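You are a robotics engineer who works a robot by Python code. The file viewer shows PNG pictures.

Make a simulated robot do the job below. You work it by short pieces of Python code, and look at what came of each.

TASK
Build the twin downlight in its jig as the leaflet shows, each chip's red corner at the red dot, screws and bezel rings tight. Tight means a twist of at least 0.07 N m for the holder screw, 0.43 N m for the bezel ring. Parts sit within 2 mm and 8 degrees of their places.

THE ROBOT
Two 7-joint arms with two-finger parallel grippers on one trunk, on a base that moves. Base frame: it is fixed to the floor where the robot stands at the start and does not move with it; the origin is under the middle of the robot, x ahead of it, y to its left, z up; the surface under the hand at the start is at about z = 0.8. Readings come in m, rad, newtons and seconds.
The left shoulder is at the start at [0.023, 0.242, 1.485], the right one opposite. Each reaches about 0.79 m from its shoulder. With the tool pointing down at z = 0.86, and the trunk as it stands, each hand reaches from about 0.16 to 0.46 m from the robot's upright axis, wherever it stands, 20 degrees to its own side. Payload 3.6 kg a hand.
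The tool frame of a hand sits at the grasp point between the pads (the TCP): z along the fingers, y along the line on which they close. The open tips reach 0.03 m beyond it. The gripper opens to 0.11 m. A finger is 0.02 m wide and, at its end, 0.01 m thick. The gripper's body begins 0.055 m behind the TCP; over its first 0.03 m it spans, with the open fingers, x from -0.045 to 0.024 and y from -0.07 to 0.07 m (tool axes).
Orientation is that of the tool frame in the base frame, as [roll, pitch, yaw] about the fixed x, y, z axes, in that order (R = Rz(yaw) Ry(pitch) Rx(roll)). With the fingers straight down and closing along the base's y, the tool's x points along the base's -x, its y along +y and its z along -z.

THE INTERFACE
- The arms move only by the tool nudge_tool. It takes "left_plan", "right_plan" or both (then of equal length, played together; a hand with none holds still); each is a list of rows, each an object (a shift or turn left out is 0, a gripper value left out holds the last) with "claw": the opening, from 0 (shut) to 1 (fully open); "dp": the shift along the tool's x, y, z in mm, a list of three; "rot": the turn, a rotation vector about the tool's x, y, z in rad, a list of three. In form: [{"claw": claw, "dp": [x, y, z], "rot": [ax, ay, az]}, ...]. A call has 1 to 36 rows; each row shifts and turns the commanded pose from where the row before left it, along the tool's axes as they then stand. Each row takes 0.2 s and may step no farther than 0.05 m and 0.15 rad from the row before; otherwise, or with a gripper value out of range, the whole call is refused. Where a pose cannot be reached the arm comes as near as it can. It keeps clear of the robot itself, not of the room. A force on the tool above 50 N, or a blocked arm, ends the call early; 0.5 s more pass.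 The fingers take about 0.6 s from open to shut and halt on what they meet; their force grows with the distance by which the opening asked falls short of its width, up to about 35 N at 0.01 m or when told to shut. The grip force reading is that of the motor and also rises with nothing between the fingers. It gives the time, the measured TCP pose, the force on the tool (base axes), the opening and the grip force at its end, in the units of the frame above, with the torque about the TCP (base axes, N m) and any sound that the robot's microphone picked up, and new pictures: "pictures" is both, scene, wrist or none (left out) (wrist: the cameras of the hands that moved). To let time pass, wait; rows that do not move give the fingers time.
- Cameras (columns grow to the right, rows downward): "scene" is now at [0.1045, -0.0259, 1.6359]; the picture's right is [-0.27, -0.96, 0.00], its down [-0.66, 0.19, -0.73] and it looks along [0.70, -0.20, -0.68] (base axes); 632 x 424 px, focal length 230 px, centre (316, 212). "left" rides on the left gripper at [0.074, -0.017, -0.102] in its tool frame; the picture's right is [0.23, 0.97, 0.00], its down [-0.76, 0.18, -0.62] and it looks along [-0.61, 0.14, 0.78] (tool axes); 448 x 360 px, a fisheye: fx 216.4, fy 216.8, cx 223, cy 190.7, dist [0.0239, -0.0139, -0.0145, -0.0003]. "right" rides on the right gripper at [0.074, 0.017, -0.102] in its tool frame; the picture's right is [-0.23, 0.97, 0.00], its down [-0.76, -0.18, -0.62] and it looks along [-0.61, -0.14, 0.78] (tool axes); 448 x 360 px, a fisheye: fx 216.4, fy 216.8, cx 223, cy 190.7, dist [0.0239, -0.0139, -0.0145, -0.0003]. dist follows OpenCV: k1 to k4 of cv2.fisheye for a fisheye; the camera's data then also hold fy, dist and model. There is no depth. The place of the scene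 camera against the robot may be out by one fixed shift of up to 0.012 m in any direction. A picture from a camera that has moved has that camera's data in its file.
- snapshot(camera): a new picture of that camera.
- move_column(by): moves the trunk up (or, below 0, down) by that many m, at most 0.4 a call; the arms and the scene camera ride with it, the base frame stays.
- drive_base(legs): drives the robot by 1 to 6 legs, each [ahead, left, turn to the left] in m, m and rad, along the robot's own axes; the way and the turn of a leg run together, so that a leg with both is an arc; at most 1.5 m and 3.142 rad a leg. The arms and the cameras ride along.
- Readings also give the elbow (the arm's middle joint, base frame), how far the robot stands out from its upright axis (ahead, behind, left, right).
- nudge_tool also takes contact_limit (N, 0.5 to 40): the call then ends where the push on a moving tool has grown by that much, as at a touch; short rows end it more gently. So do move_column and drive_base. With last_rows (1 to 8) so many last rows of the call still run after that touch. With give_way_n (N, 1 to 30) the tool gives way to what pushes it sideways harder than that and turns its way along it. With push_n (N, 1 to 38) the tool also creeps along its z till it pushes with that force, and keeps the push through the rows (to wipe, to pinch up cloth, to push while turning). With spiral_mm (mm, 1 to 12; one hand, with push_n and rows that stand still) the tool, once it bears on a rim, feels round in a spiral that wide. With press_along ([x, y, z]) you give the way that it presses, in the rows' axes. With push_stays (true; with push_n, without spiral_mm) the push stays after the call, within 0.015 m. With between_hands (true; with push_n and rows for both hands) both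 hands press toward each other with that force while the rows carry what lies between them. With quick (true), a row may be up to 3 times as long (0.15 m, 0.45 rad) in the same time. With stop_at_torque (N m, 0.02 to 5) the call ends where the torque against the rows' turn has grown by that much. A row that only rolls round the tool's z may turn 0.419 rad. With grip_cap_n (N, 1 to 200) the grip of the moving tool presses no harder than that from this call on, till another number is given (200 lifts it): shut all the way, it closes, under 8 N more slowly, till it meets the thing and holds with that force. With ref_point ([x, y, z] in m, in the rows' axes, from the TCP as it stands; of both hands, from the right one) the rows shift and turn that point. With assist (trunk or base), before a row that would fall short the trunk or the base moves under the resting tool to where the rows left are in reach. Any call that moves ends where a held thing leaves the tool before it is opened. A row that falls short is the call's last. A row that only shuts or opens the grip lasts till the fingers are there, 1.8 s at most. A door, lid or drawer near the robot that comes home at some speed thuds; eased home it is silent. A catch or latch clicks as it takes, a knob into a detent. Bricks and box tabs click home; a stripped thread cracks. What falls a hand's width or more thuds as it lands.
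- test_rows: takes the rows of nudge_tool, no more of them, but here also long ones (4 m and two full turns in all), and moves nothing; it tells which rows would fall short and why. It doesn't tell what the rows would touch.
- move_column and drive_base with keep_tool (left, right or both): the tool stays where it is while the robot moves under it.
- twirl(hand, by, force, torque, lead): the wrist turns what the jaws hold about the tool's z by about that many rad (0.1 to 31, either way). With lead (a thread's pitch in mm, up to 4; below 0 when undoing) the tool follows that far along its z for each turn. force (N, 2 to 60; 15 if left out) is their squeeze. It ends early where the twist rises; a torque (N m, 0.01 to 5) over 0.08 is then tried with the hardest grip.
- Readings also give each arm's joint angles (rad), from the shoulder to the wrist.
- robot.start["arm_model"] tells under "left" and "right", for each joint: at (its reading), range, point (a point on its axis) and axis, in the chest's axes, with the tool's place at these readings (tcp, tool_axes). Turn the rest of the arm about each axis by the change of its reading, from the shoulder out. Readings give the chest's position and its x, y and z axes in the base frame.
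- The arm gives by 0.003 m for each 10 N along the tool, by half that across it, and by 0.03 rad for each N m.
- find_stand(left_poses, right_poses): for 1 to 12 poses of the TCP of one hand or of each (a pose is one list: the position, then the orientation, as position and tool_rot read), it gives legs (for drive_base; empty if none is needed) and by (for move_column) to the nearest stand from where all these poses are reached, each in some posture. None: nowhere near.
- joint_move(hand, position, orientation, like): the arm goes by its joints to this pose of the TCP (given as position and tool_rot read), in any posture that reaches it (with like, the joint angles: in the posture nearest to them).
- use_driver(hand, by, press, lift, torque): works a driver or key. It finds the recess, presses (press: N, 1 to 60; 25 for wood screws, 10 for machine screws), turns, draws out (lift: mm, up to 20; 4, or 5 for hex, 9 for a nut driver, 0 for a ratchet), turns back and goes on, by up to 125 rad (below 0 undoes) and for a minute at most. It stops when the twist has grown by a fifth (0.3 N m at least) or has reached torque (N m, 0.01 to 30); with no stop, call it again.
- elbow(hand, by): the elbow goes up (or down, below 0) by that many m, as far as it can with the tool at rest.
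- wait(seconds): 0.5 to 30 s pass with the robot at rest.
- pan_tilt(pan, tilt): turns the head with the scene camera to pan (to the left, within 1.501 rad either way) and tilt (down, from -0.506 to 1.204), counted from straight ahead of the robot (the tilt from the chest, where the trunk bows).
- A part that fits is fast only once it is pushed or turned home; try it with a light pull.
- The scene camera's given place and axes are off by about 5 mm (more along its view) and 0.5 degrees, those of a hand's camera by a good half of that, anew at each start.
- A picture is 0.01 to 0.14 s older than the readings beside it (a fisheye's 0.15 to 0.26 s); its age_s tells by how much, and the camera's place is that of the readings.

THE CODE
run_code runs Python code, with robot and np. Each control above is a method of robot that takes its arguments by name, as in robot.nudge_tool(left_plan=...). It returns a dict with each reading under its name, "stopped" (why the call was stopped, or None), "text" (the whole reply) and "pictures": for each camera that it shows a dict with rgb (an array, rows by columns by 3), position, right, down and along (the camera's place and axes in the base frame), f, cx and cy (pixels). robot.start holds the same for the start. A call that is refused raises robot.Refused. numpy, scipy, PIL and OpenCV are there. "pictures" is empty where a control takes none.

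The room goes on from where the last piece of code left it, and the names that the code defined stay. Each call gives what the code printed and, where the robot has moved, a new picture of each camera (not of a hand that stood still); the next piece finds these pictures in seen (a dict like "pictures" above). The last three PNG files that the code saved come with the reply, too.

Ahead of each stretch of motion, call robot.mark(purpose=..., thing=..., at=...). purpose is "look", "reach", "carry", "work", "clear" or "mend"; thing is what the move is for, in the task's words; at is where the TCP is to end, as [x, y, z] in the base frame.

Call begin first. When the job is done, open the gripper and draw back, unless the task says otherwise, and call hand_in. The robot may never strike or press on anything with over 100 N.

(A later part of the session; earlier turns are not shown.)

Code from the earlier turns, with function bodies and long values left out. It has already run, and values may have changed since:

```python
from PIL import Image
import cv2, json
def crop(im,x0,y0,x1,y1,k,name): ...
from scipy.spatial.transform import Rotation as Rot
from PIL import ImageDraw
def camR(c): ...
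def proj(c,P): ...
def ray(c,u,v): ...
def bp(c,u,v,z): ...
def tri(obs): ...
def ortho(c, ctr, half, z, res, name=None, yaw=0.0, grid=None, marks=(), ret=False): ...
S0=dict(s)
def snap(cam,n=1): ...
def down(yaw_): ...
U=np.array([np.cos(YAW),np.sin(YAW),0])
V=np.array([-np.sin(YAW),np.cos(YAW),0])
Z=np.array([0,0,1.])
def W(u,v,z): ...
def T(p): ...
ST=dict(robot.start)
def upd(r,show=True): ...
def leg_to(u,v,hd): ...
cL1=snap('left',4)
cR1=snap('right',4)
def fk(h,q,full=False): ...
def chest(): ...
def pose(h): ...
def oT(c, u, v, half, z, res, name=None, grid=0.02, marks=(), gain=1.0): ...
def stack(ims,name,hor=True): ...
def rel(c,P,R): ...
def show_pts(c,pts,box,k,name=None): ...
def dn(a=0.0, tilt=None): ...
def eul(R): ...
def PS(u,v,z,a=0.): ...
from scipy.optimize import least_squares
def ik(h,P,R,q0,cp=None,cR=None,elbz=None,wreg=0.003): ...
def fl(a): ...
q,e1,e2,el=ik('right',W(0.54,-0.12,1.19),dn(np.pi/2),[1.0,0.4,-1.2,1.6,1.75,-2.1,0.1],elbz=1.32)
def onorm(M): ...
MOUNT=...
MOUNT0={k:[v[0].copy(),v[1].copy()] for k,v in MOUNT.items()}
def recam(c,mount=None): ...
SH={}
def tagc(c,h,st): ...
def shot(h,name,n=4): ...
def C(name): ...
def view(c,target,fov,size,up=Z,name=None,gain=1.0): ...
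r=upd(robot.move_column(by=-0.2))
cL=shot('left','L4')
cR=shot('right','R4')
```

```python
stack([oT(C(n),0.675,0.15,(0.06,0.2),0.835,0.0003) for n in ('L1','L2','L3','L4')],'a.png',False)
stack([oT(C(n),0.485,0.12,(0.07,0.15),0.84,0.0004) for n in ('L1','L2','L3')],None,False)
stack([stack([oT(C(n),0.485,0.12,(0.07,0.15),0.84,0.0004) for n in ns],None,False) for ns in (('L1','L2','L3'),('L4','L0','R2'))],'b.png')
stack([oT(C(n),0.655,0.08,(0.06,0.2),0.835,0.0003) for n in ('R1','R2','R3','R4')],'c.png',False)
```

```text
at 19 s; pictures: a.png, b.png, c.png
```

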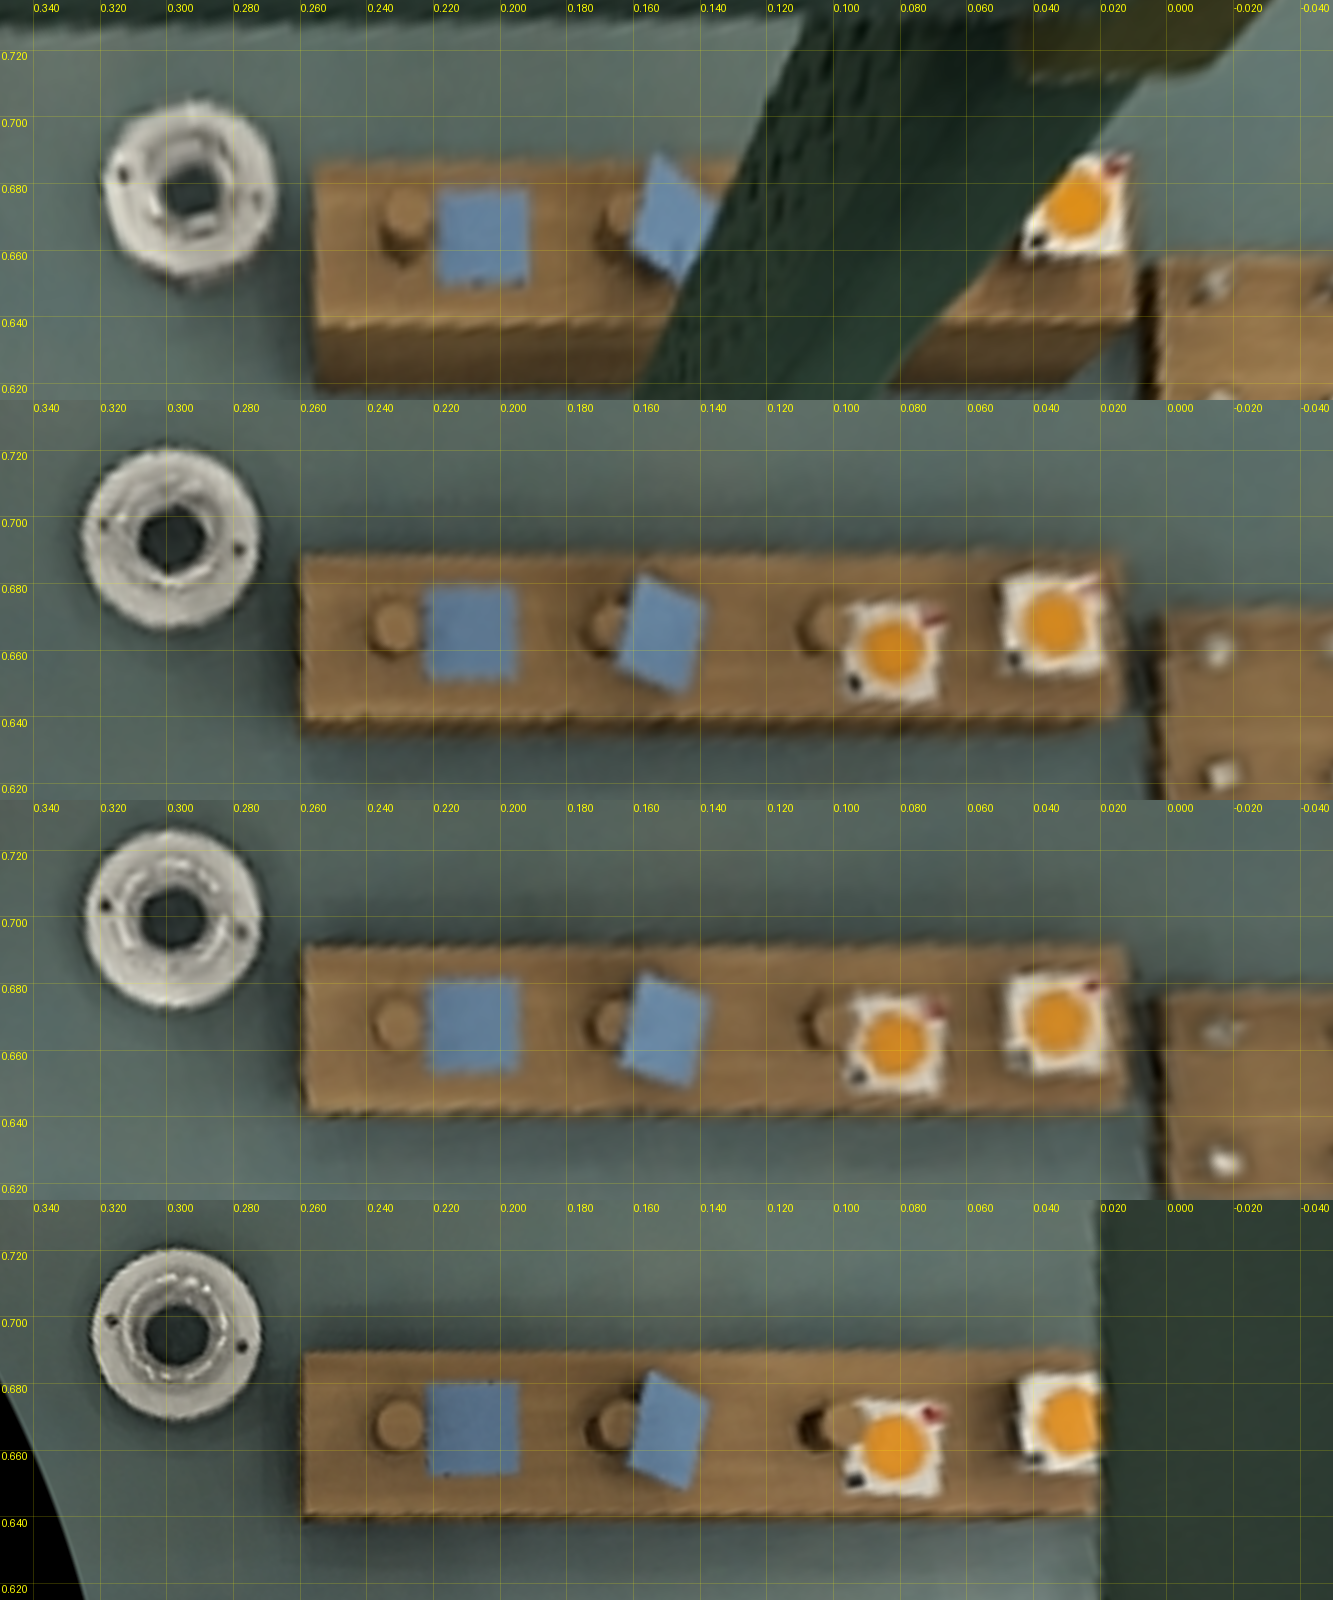

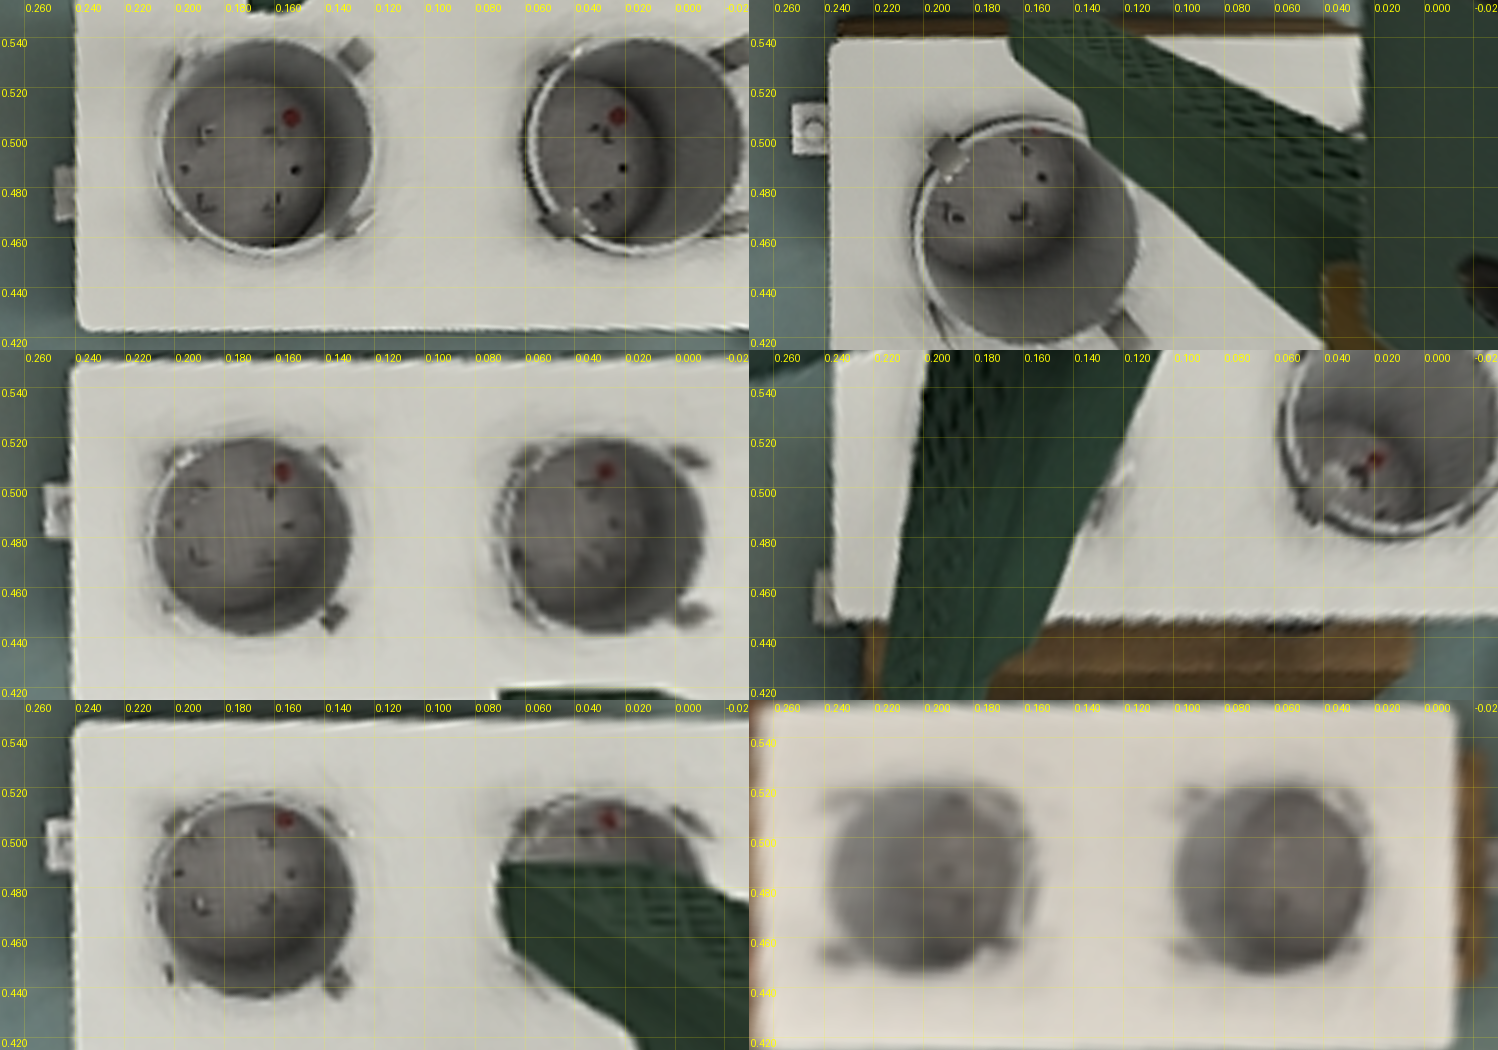

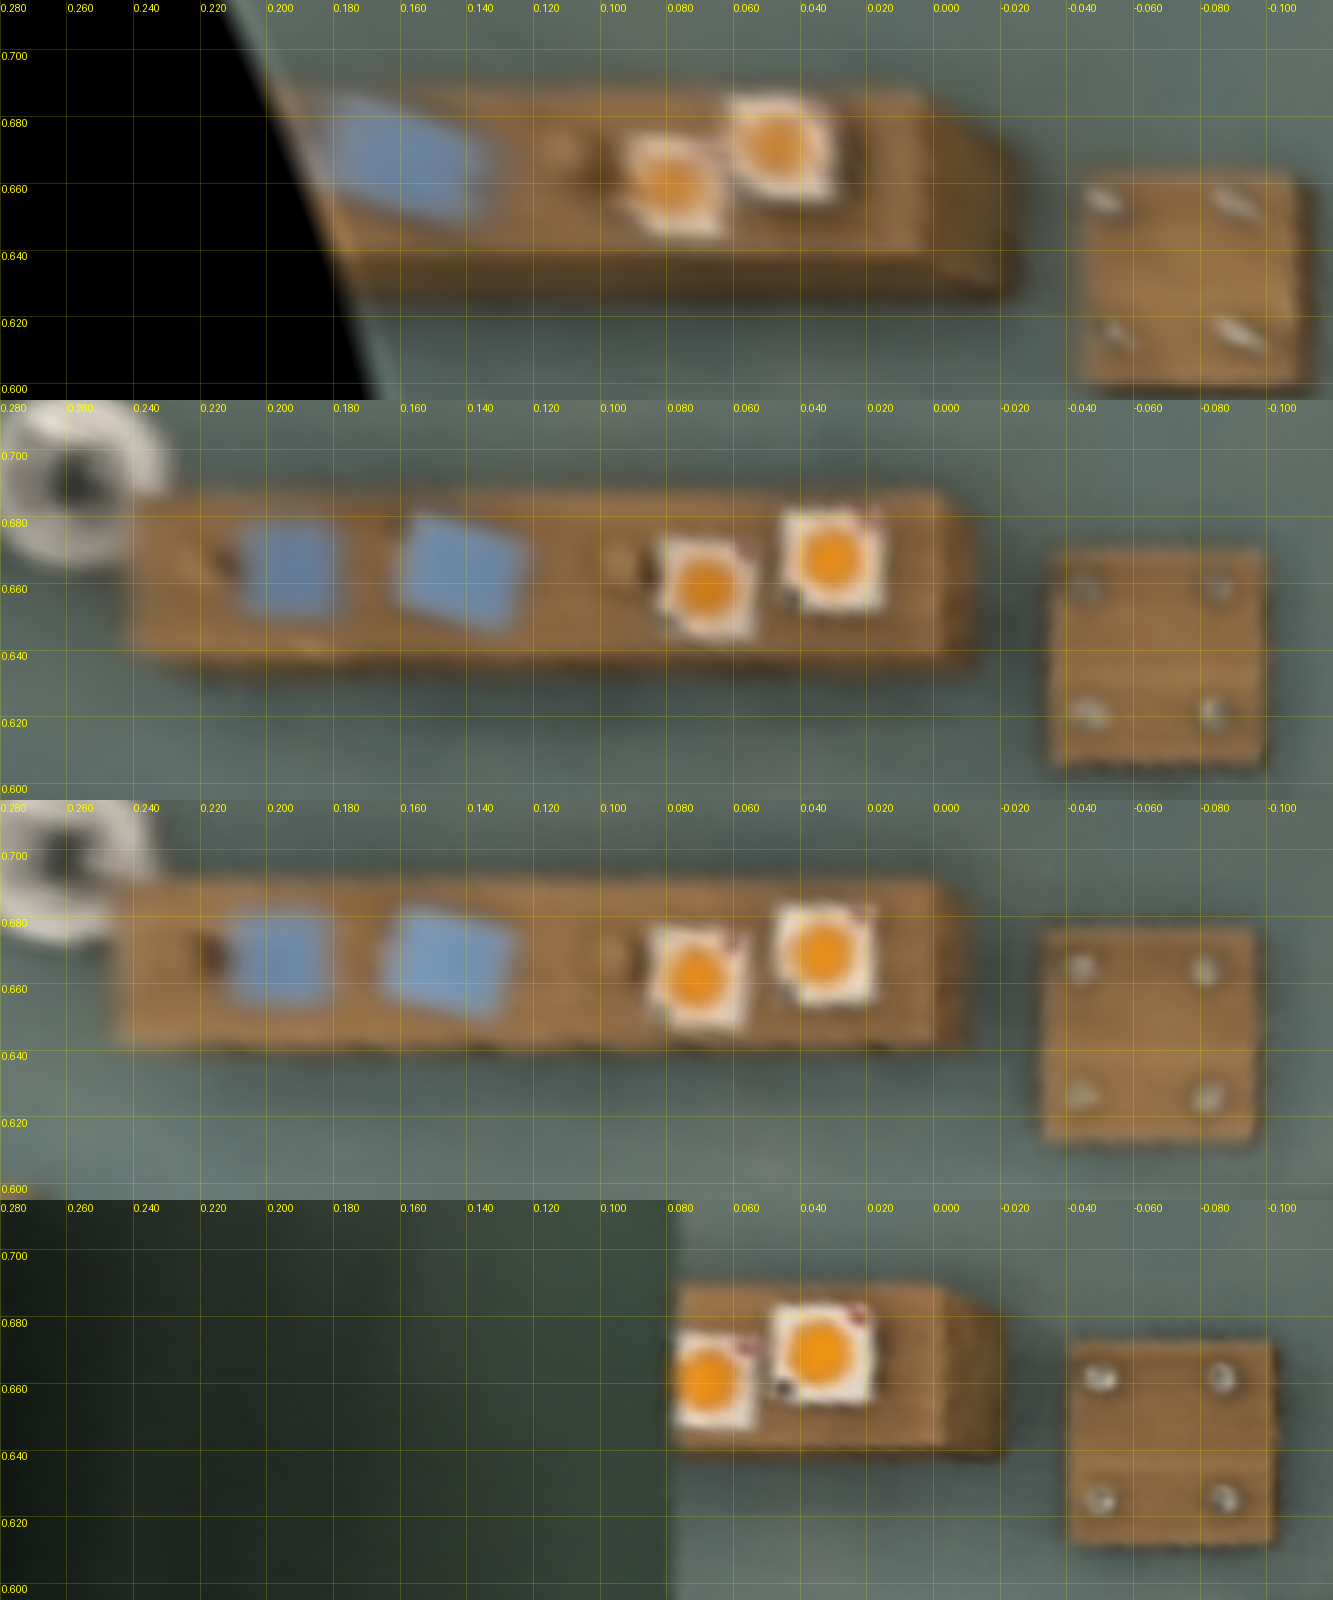

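```python
from scipy import ndimage as ndi
def patch(c,u,v,z,half,res):
    n=int(round(2*half/res)); a=half-(np.arange(n)+.5)*res
    A,B=np.meshgrid(u+a,v+a,indexing='ij')
    P=A[...,None]*U+B[...,None]*V+z*Z
    uv=proj(c,P).astype(np.float32)
    src=c.get('f32',c['rgb']).astype(np.float32)
    return cv2.remap(src,uv[...,0],uv[...,1],cv2.INTER_CUBIC),A,B
SC={'blue':lambda o:o[...,2]-o[...,0],'orange':lambda o:o[...,0]-o[...,2]+0.0,'red':lambda o:o[...,0]-0.5*(o[...,1]+o[...,2]),
    'dark':lambda o:-o.mean(-1),'bright':lambda o:o.mean(-1),'hole':None}
def blob(c,u,v,z,half,kind,res=0.0002,seed=None,frac=0.5):
    o,A,B=patch(c,u,v,z,half,res)
    if kind=='hole':
        g=o.mean(-1); k=int(0.007/res)|1; s_=cv2.morphologyEx(g,cv2.MORPH_BLACKHAT,cv2.getStructuringElement(cv2.MORPH_ELLIPSE,(k,k)))
    else: s_=SC[kind](o)
    r=np.hypot(A-u,B-v); seed=seed or half*0.5
    sm=ndi.gaussian_filter(s_,0.0006/res)
    i=np.unravel_index(np.argmax(np.where(r<seed,sm,-1e9)),r.shape); top=sm[i]
    bg=np.median(s_[r>half*0.85]) if kind!='orange' else 25
    if kind in('blue','orange'): top=np.percentile(sm[r<seed],80)
    m=s_>bg+frac*(top-bg); lab,n=ndi.label(m); 
    if lab[i]==0: return None
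    m=ndi.binary_fill_holes(lab==lab[i])
    if m[0].any() or m[-1].any() or m[:,0].any() or m[:,-1].any(): return None
    return A[m].mean(),B[m].mean(),2*np.sqrt(m.sum()/np.pi)*res,top-bg,m,A,B
FE={} # name -> dict(P=[u,v,z],obs={view:(px,py)})
def addobs(name,kind,half,views,z,seed=None):
    f=FE.setdefault(name,dict(P=None,obs={},kind=kind,half=half))
    for n,(u,v) in views.items():
        c=C(n); b=blob(c,u,v,z,half,kind,seed=seed)
        if b is None: print(name,n,'none'); continue
        b2=blob(c,b[0],b[1],z,half,kind,seed=seed) or b
        f['obs'][n]=proj(c,W(b2[0],b2[1],z)); print(name,n,np.round(b2[:4],4))
        if f['P'] is None: f['P']=np.array([b2[0],b2[1],z])
addobs('pad1','blue',0.024,dict(L1=(.663,.205),L2=(.665,.209),L3=(.668,.208),L4=(.666,.208),R2=(.664,.194),R3=(.668,.197)),0.835)
addobs('chip1','orange',0.015,dict(L2=(.66,.082),L3=(.662,.082),L4=(.661,.082),R1=(.659,.078),R2=(.659,.068),R3=(.661,.071),R4=(.661,.068),R0=(.661,.077)),0.835)
addobs('chip2','orange',0.015,dict(L1=(.673,.027),L2=(.667,.034),L3=(.668,.033),R1=(.671,.047),R2=(.667,.03),R3=(.669,.033),R4=(.669,.034),R0=(.672,.046)),0.835)
addobs('redL','red',0.008,dict(L1=(.508,.153),L2=(.506,.157),L3=(.507,.155)),0.84)
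addobs('redR','red',0.008,dict(L1=(.508,.023),L2=(.506,.027),L3=(.507,.026),L0=(.511,.019)),0.84)
addobs('hLr','hole',0.006,dict(L1=(.487,.1515),L2=(.485,.1545),L3=(.485,.153),L4=(.484,.153)),0.84)
addobs('hLl','hole',0.006,dict(L1=(.487,.196),L2=(.485,.198),L3=(.485,.198)),0.84)
addobs('hRr','hole',0.006,dict(L1=(.4875,.0205),L2=(.4855,.024)),0.84)
addobs('h2l','hole',0.005,dict(L1=(.6825,.313),L2=(.6975,.319),L3=(.703,.318),L4=(.6985,.3165)),0.835)
addobs('h2r','hole',0.005,dict(L1=(.675,.273),L2=(.69,.278),L3=(.695,.2775),L4=(.691,.2775)),0.835)
```

```text
pad1 L1 [6.639000e-01 2.051000e-01 3.130000e-02 1.208143e+02]
pad1 L2 [6.652000e-01 2.090000e-01 3.090000e-02 1.107795e+02]
pad1 L3 [6.673000e-01 2.082000e-01 3.100000e-02 1.144154e+02]
pad1 L4 [6.664000e-01 2.083000e-01 3.130000e-02 1.066614e+02]
pad1 R2 [6.641000e-01 1.924000e-01 3.010000e-02 1.081985e+02]
pad1 R3 [6.675000e-01 1.960000e-01 3.020000e-02 1.181623e+02]
chip1 L2 [6.596000e-01 8.190000e-02 1.830000e-02 1.419157e+02]
chip1 L3 [6.615000e-01 8.100000e-02 1.850000e-02 1.433961e+02]
chip1 L4 [6.608000e-01 8.160000e-02 1.910000e-02 1.546396e+02]
chip1 R1 [6.592000e-01 7.880000e-02 2.140000e-02 1.073517e+02]
chip1 R2 [6.584000e-01 6.780000e-02 1.780000e-02 1.439273e+02]
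chip1 R3 [6.615000e-01 7.090000e-02 1.800000e-02 1.627946e+02]
chip1 R4 [6.608000e-01 6.770000e-02 1.770000e-02 1.784435e+02]
chip1 R0 [6.616000e-01 7.360000e-02 2.070000e-02 1.267048e+02]
chip2 L1 [6.73300e-01 2.65000e-02 1.86000e-02 1.67013e+02]
chip2 L2 [6.676000e-01 3.330000e-02 1.850000e-02 1.494402e+02]
chip2 L3 [6.683000e-01 3.250000e-02 1.880000e-02 1.428894e+02]
chip2 R1 [6.714000e-01 4.690000e-02 2.040000e-02 1.122713e+02]
chip2 R2 [6.6710e-01 3.0400e-02 1.8300e-02 1.6531e+02]
chip2 R3 [6.686000e-01 3.300000e-02 1.800000e-02 1.671242e+02]
chip2 R4 [6.689000e-01 3.390000e-02 1.840000e-02 1.850467e+02]
chip2 R0 [6.725000e-01 4.210000e-02 2.000000e-02 1.396005e+02]
redL L1 [5.0800e-01 1.5330e-01 6.6000e-03 3.6772e+01]
redL L2 [5.06000e-01 1.56800e-01 7.40000e-03 2.96502e+01]
redL L3 [5.06700e-01 1.56100e-01 7.20000e-03 2.86178e+01]
redR L1 [5.08300e-01 2.27000e-02 7.20000e-03 2.95276e+01]
redR L2 [5.06500e-01 2.77000e-02 8.00000e-03 2.26966e+01]
redR L3 [5.0700e-01 2.6500e-02 8.1000e-03 2.6809e+01]
redR L0 [5.1090e-01 1.9200e-02 8.1000e-03 2.5646e+01]
hLr L1 [4.86900e-01 1.51900e-01 3.40000e-03 5.88586e+01]
hLr L2 [4.84600e-01 1.54700e-01 3.80000e-03 2.98013e+01]
hLr L3 [4.85200e-01 1.53400e-01 3.50000e-03 2.59508e+01]
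hLr L4 [4.84000e-01 1.52800e-01 3.50000e-03 5.88676e+01]
hLl L1 [4.87400e-01 1.96100e-01 3.50000e-03 4.95628e+01]
hLl L2 [4.85300e-01 1.98500e-01 3.90000e-03 2.85423e+01]
hLl L3 [4.85700e-01 1.98400e-01 3.60000e-03 4.73289e+01]
hRr L1 [4.87700e-01 2.09000e-02 3.30000e-03 6.85426e+01]
hRr L2 [4.85500e-01 2.42000e-02 3.90000e-03 1.86138e+01]
h2l L1 [6.824000e-01 3.129000e-01 4.000000e-03 1.010688e+02]
h2l L2 [6.97500e-01 3.18800e-01 3.60000e-03 7.57655e+01]
h2l L3 [7.032000e-01 3.183000e-01 3.800000e-03 1.295922e+02]
h2l L4 [6.988000e-01 3.164000e-01 3.900000e-03 1.121028e+02]
h2r L1 [6.75000e-01 2.72800e-01 4.00000e-03 4.54194e+01]
h2r L2 [6.90000e-01 2.78400e-01 3.60000e-03 8.25803e+01]
h2r L3 [6.95300e-01 2.77700e-01 4.20000e-03 7.16842e+01]
h2r L4 [6.909000e-01 2.774000e-01 3.400000e-03 1.012423e+02]
at 19 s; pictures: none, as the robot has not moved
```

```python
np.set_printoptions(suppress=True,linewidth=160)
EXTRA=[]
def BA(verbose=True,sp=0.0003,sr=0.0007,spx=0.25):
    names=[k for k,f in FE.items() if len(f['obs'])>=2]
    views=sorted({n for k in names for n in FE[k]['obs']})
    x0=np.concatenate([np.zeros(12)]+[FE[k]['P'] for k in names]+[np.zeros(6*len(views))])
    def mounts(x): return {h:[MOUNT0[h][0]+x[6*i:6*i+3],Rot.from_rotvec(x[6*i+3:6*i+6]).as_matrix()@MOUNT0[h][1]] for i,h in enumerate(('left','right'))}
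    o=12+3*len(names)
    def f(x,det=False):
        M=mounts(x); cams={}
        for j,n in enumerate(views):
            c=SH[n]; d=x[o+6*j:o+6*j+6]
            cams[n]=recam(dict(c,P=c['P']+d[:3],R=Rot.from_rotvec(d[3:]).as_matrix()@c['R']),M[c['h']])
        e=[]; D={}
        for i,k in enumerate(names):
            P=W(*x[12+3*i:15+3*i])
            for n,px in FE[k]['obs'].items():
                d=proj(cams[n],P)-px; e+=list(d/spx/FE[k].get('s',1)); D[k,n]=d
        e=np.array(e); e=e/(1+(e/2.5)**2)**0.25
        pr=np.concatenate([x[:12]/np.tile([.002]*3+[.004]*3,2),x[o:]/np.tile([sp]*3+[sr]*3,len(views))])
        ex=[np.atleast_1d(g(M,{k:x[12+3*i:15+3*i] for i,k in enumerate(names)})) for g in EXTRA]
        return D if det else np.concatenate([e,pr]+ex)
    s_=least_squares(f,x0,x_scale=1e-3); x=s_.x
    cov=np.linalg.inv(s_.jac.T@s_.jac); sd=np.sqrt(np.diag(cov))
    MOUNT.update(mounts(x)); D=f(x,True)
    for i,h in enumerate(('left','right')): print(h,'dt mm',np.round(x[6*i:6*i+3]*1e3,2),'+-',np.round(sd[6*i:6*i+3]*1e3,2),'dr mrad',np.round(x[6*i+3:6*i+6]*1e3,1),'+-',np.round(sd[6*i+3:6*i+6]*1e3,1))
    for i,k in enumerate(names):
        FE[k]['P']=x[12+3*i:15+3*i]
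        if verbose: print(k,np.round(FE[k]['P'],4),'+-',np.round(sd[12+3*i:15+3*i]*1e3,1),{n:round(float(np.linalg.norm(D[k,n])),1) for n in FE[k]['obs']})
    if verbose:
        for j,n in enumerate(views): print(n,np.round(x[o+6*j:o+6*j+6]*1e3,1),end='; ')
    print('rms px',np.sqrt(np.mean(np.square(list(D.values())))))
for k in('chip1','chip2'):
    for n in('R0','R1'): FE[k]['obs'].pop(n,None)
FE['chip1']['obs'].pop('R4')
BA()
```

```text
left dt mm [-0.83  0.22  1.58] +- [0.79 0.72 1.63] dr mrad [-3.4 -1.4 -2.4] +- [1.7 1.8 2.7]
right dt mm [-0.81 -0.36 -1.53] +- [1.63 1.23 1.64] dr mrad [ 3.8 -4.9 -3.5] +- [2.4 2.4 2.9]
pad1 [0.6689 0.2062 0.8291] +- [0.7 0.6 1.8] {'L1': 0.1, 'L2': 0.2, 'L3': 0.1, 'L4': 0.1, 'R2': 0.2, 'R3': 0.2}
chip1 [0.6632 0.0779 0.8299] +- [0.6 0.7 1.8] {'L2': 0.2, 'L3': 0.1, 'L4': 0.2, 'R2': 0.3, 'R3': 0.2}
chip2 [0.6689 0.0344 0.8398] +- [0.7 0.7 1.7] {'L1': 0.4, 'L2': 0.2, 'L3': 0.2, 'R2': 0.2, 'R3': 0.2, 'R4': 0.1}
redL [0.5086 0.1553 0.8405] +- [0.4 0.5 2.1] {'L1': 0.0, 'L2': 0.1, 'L3': 0.1}
redR [0.5091 0.0257 0.8401] +- [0.6 0.7 1.9] {'L1': 0.1, 'L2': 0.3, 'L3': 0.1, 'L0': 0.7}
hLr [0.4875 0.1535 0.8413] +- [0.4 0.4 1.8] {'L1': 0.4, 'L2': 0.1, 'L3': 0.4, 'L4': 0.1}
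hLl [0.4879 0.1975 0.8411] +- [0.4 0.4 2.1] {'L1': 0.2, 'L2': 0.2, 'L3': 0.0}
hRr [0.4886 0.0238 0.8404] +- [0.6 1.4 2.5] {'L1': 0.2, 'L2': 0.2}
h2l [0.7096 0.3203 0.8061] +- [1.  0.8 2.1] {'L1': 0.1, 'L2': 0.2, 'L3': 0.2, 'L4': 0.1}
h2r [0.7011 0.2768 0.8063] +- [0.9 0.7 2.1] {'L1': 0.2, 'L2': 0.1, 'L3': 0.1, 'L4': 0.1}
L0 [ 0.1  0.2 -0.1  0.3 -0.   0.3]; L1 [-0.2 -0.2  0.1 -0.2  0.3  0.3]; L2 [ 0.1 -0.3  0.1 -0.6 -0.3 -0.2]; L3 [-0.3  0.2  0.   0.3  0.6 -0.2]; L4 [ 0.2  0.1 -0.1  0.1 -0.2 -0.1]; R2 [ 0.3  0.2  0.2  0.6 -0.7 -0.1]; R3 [-0.2 -0.1 -0.2 -0.4  0.6  0.2]; R4 [-0.  -0.  -0.  -0.1  0.  -0. ]; rms px 0.1573904839611777
at 19 s; pictures: none, as the robot has not moved
```

```python
from scipy.spatial.transform import Slerp
def path(P0,R0,w0,wps,step=0.035,astep=0.13,rnd=0.5,nmin=1,n=None):
    # wps: list of (P,R,width); corners are rounded, speed eased; gives absolute samples
    Ps=[np.array(P0)]; Rs=[R0]; ws=[w0]
    for wp in wps:
        Ps.append(np.array(wp[0]) if wp[0] is not None else Ps[-1]); Rs.append(wp[1] if wp[1] is not None else Rs[-1]); ws.append(wp[2] if len(wp)>2 and wp[2] is not None else ws[-1])
    cost=[max(np.linalg.norm(Ps[i+1]-Ps[i])/step,Rot.from_matrix(Rs[i].T@Rs[i+1]).magnitude()/astep,1e-3) for i in range(len(wps))]
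    s_=np.concatenate([[0],np.cumsum(cost)]); L=s_[-1]
    sl=Slerp(s_,Rot.from_matrix(np.array(Rs))); Pa=np.array(Ps)
    pos=lambda t:np.array([np.interp(t,s_,Pa[:,k]) for k in range(3)])
    N=n or max(nmin,int(np.ceil(L+(1.0 if L>1.5 else 0))))
    sp=np.ones(N)
    if N>=3: sp[0]=sp[-1]=0.5
    ts=np.cumsum(sp)/sp.sum()*L; ts[-1]=L
    out=[]
    for t in ts:
        hw=min(rnd,t,L-t); p=np.mean([pos(x) for x in np.linspace(t-hw,t+hw,9)],0)
        out.append((p,sl(min(t,L)).as_matrix(),None if w0 is None and ws[-1] is None else float(np.interp(t,s_,[x if x is not None else np.nan for x in ws]))))
    return out
CLAW={'left':0.11,'right':0.11}
def rows_from(h,samples,base=None):
    P,R=base or pose(h); rows=[]
    for p,r,w in samples:
        row={'dp':fl(R.T@(p-P)*1000),'rot':fl(Rot.from_matrix(R.T@r).as_rotvec())}
        if w is not None and not np.isnan(w): row['claw']=float(np.clip(w/0.11,0,1))
        rows.append(row); P,R=p,r
    return rows
def plan(h,wps,**k):
    P,R=pose(h); usew=any(len(w)>2 and w[2] is not None for w in wps)
    return rows_from(h,path(P,R,CLAW[h] if usew else None,wps,**k))
def brief(r,hs):
    print('t',r['time'],'stopped:',r['stopped'])
    for h in hs:
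        R=Rot.from_euler('xyz',r[h+'_tool_rot']).as_matrix(); 
        a=np.arctan2(-R[:,0]@V,-R[:,0]@U)
        print(' ',h,'T',np.round(T(r[h+'_position']),4),'a %.3f'%a,'zaxis',np.round(T(R[:,2]),3),'F',np.round(T(r[h+'_contact_force']),1),'M',np.round(T(r[h+'_wrist_torque']),2),'w',r[h+'_gripper_width'],'g',r[h+'_grip_force'],'\n     q',r[h+'_joint angles'],'elb',np.round(T(r[h+'_elbow']),2))
    for k in r:
        if k not in robot.start: print('  >>',k,':',r[k])
def run(left=None,right=None,test=True,show=True,**kw):
    a={}
    if left is not None and right is not None:
        n=max(len(left),len(right)); left=left+[{} for _ in range(n-len(left))]; right=right+[{} for _ in range(n-len(right))]
    if left is not None: a['left_plan']=left
    if right is not None: a['right_plan']=right
    if test:
        t=robot.test_rows(**a)['text']
        if 'every row' not in t: raise RuntimeError(t)
    r=robot.nudge_tool(**a,**kw); upd(r,False)
    for h,rows in(('left',left),('right',right)):
        for row in rows or []:
            if 'claw' in row: CLAW[h]=row['claw']*0.11
    if show: brief(r,[h for h in('left','right') if h+'_plan' in a])
    return r
def go(h,wps,pk={},**kw): return run(**{h:plan(h,wps,**pk)},**kw)
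def mark(p,thing,P): robot.mark(purpose=p,thing=thing,at=fl(P))
def sqfit(m,A,B):
    pts=np.stack([A[m],B[m]],1); c=pts.mean(0); d=pts-c; zz=(d[:,0]+1j*d[:,1]); m4=(zz**4).sum()
    return c,np.angle(-m4)/4,np.sqrt(m.sum())*abs(A[1,0]-A[0,0])
for n in('L1','L2','L3','L4'):
    b=blob(C(n),*FE['pad1']['P'],0.024,'blue'); print(n,sqfit(*b[4:]))
p=FE['pad1']['P']
mark('reach','thermal pad 1',W(p[0],p[1],0.859))
r=go('left',[(W(p[0],p[1],0.915),dn(-np.pi/2),0.05),(W(p[0],p[1],0.888),None,0.038)])
cL=shot('left','L5')
crop(cL['rgb'],130,60,330,230,6,'a.png')
oT(cL,0.668,0.19,(0.04,0.06),0.829,0.0001,'b.png',grid=0.01)
```

```text
L1 (array([0.6691222 , 0.20621218]), np.float64(0.012165058700806287), np.float64(0.028166646942806413))
L2 (array([0.66836036, 0.20708843]), np.float64(0.0060231181431733396), np.float64(0.027733012818673065))
L3 (array([0.66973593, 0.20619448]), np.float64(0.01521377869728779), np.float64(0.0278050355151848))
L4 (array([0.66857691, 0.20595893]), np.float64(0.021491183205567997), np.float64(0.028259511673075857))
t 20.3 stopped: None
  left T [0.6715 0.2049 0.8862] a -1.568 zaxis [-0.002  0.002 -1.   ] F [-0.4 -1.1  0.4] M [-0.    0.01  0.  ] w 0.0377 g 0.1 
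     q [1.196, 0.461, -1.484, 1.508, 1.682, -1.712, 0.002] elb [0.51 0.44 1.13]
  >> left joints allow a turn about the tool's z of : [2.967, -2.967]
at 20 s; pictures: scene, left, a.png, b.png
```

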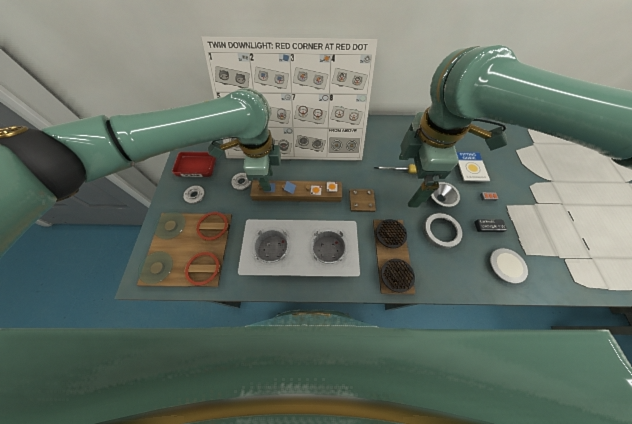

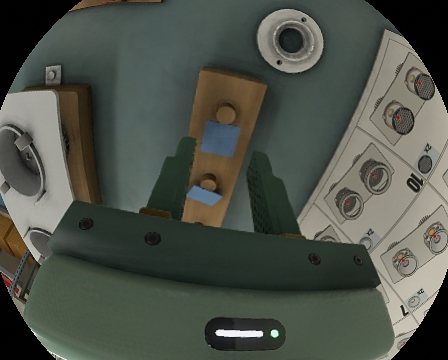

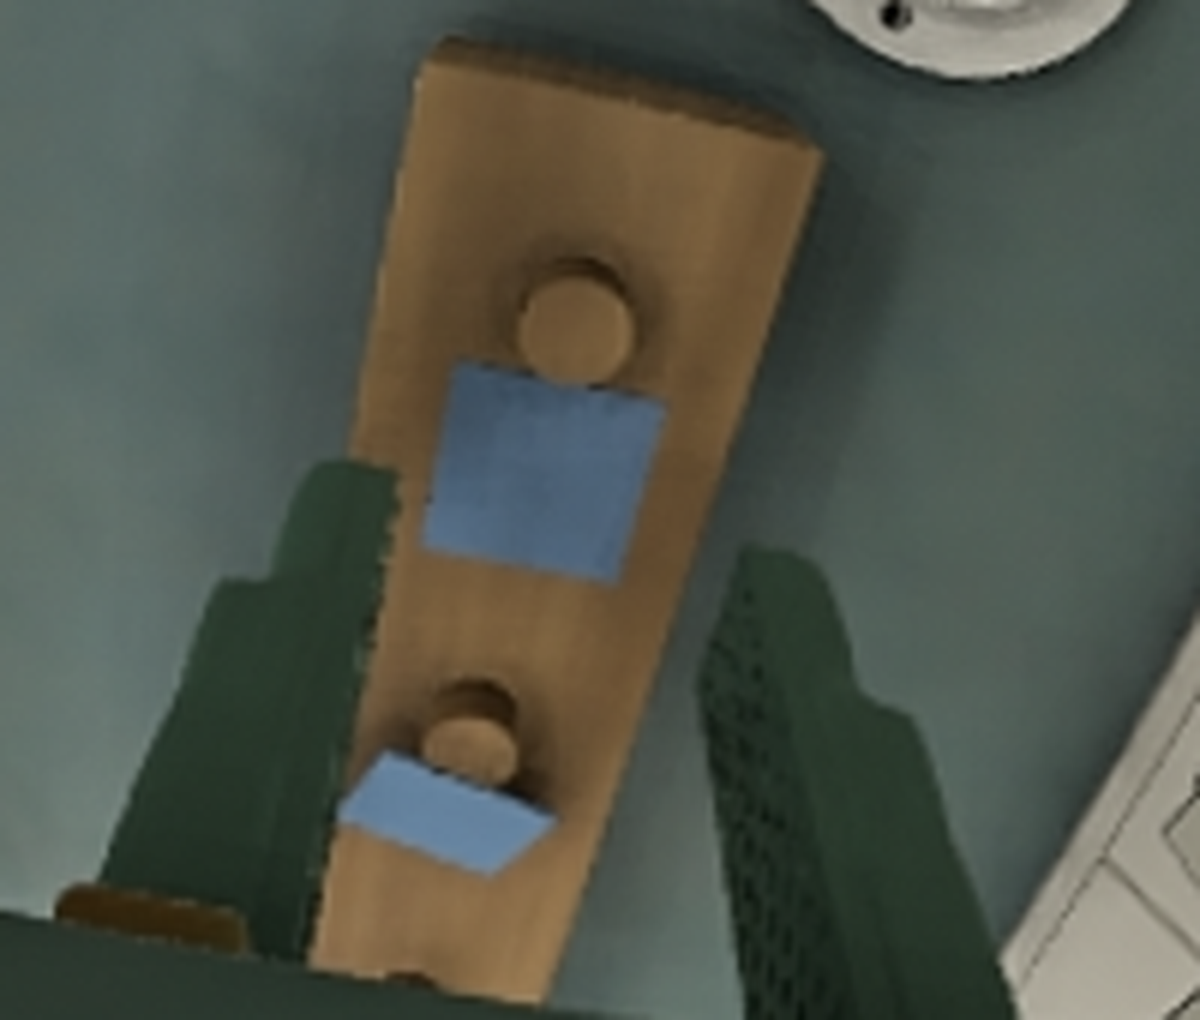

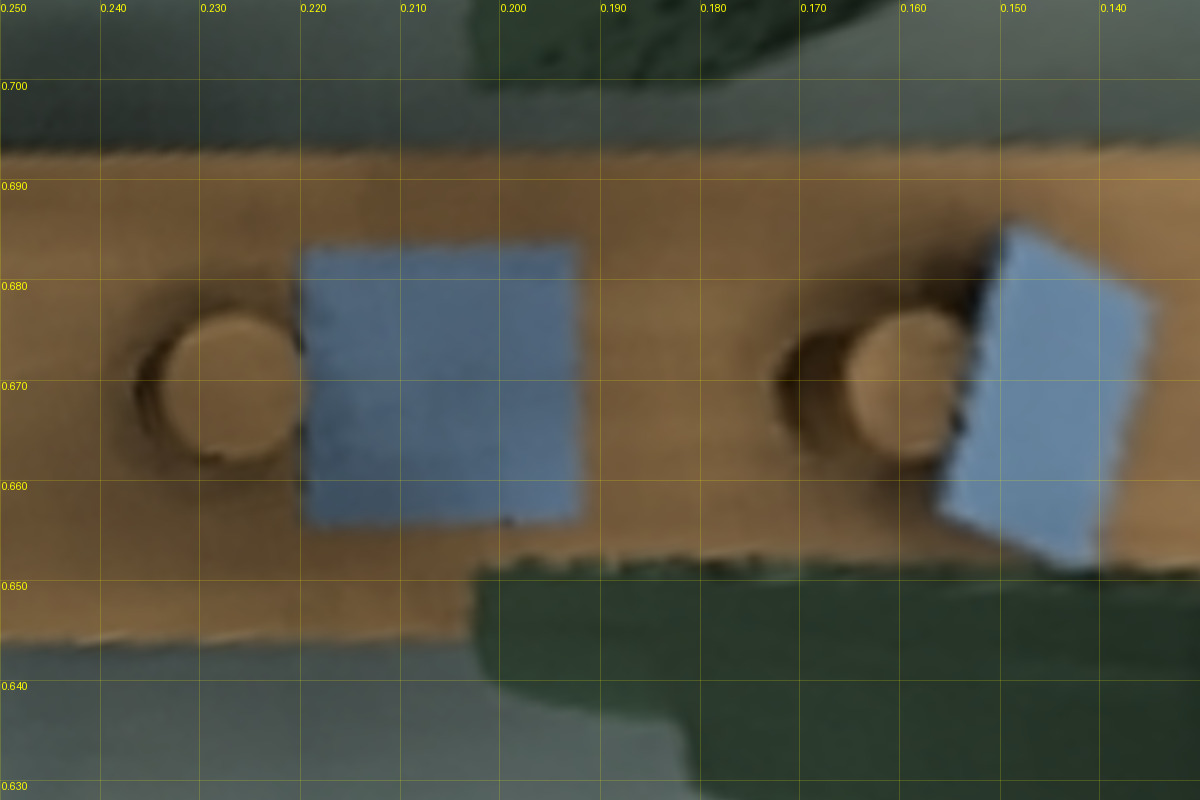

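```python
def tv(c,z,half,res,ctr=(0,0),name=None,grid=0.005,marks=(),gain=1.0):
    # plane z=const of the tool frame; picture up=+x_tool, right=+y_tool
    hx,hy=(half,half) if np.isscalar(half) else half
    H=int(2*hx/res); Wd=int(2*hy/res)
    X,Y=np.meshgrid(ctr[0]+hx-(np.arange(H)+.5)*res,ctr[1]-hy+(np.arange(Wd)+.5)*res,indexing='ij')
    P=c['P']+np.stack([X,Y,np.full_like(X,z)],-1)@c['R'].T
    uv=proj(c,P).astype(np.float32); o=cv2.remap(c.get('f32',c['rgb']).astype(np.float32),uv[...,0],uv[...,1],cv2.INTER_CUBIC)
    I=Image.fromarray(np.clip(o*gain,0,255).astype(np.uint8)); D=ImageDraw.Draw(I,'RGBA')
    px=lambda a,b:((b-ctr[1]+hy)/res,(hx-(a-ctr[0]))/res)
    if grid:
        for a in np.arange(np.ceil((ctr[0]-hx)/grid),np.floor((ctr[0]+hx)/grid)+1)*grid:
            y=px(a,0)[1]; D.line([0,y,Wd,y],fill=(255,255,0,110 if abs(a)<1e-6 else 40)); D.text((2,y),'%.0f'%(a*1e3),fill=(255,255,0,255))
        for b in np.arange(np.ceil((ctr[1]-hy)/grid),np.floor((ctr[1]+hy)/grid)+1)*grid:
            x=px(0,b)[0]; D.line([x,0,x,H],fill=(255,255,0,110 if abs(b)<1e-6 else 40)); D.text((x+1,2),'%.0f'%(b*1e3),fill=(255,255,0,255))
    for m in marks:
        x,y=px(m[0],m[1])
        if len(m)>2: r=m[2]/res; D.ellipse([x-r,y-r,x+r,y+r],outline=(0,255,0,200))
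        D.line([x-5,y,x+5,y],fill=(0,255,0,255)); D.line([x,y-5,x,y+5],fill=(0,255,0,255))
    if name: I.save(name)
    return I
stack([tv(C(n),0.03,(0.02,0.075),0.0001,gain=1.6) for n in('L2','L0','L5')],'a.png',False)
stack([tv(C(n),0.03,(0.02,0.075),0.0001,gain=1.4) for n in('R1','R0')],'b.png',False)
```

```text
at 20 s; pictures: a.png, b.png
```

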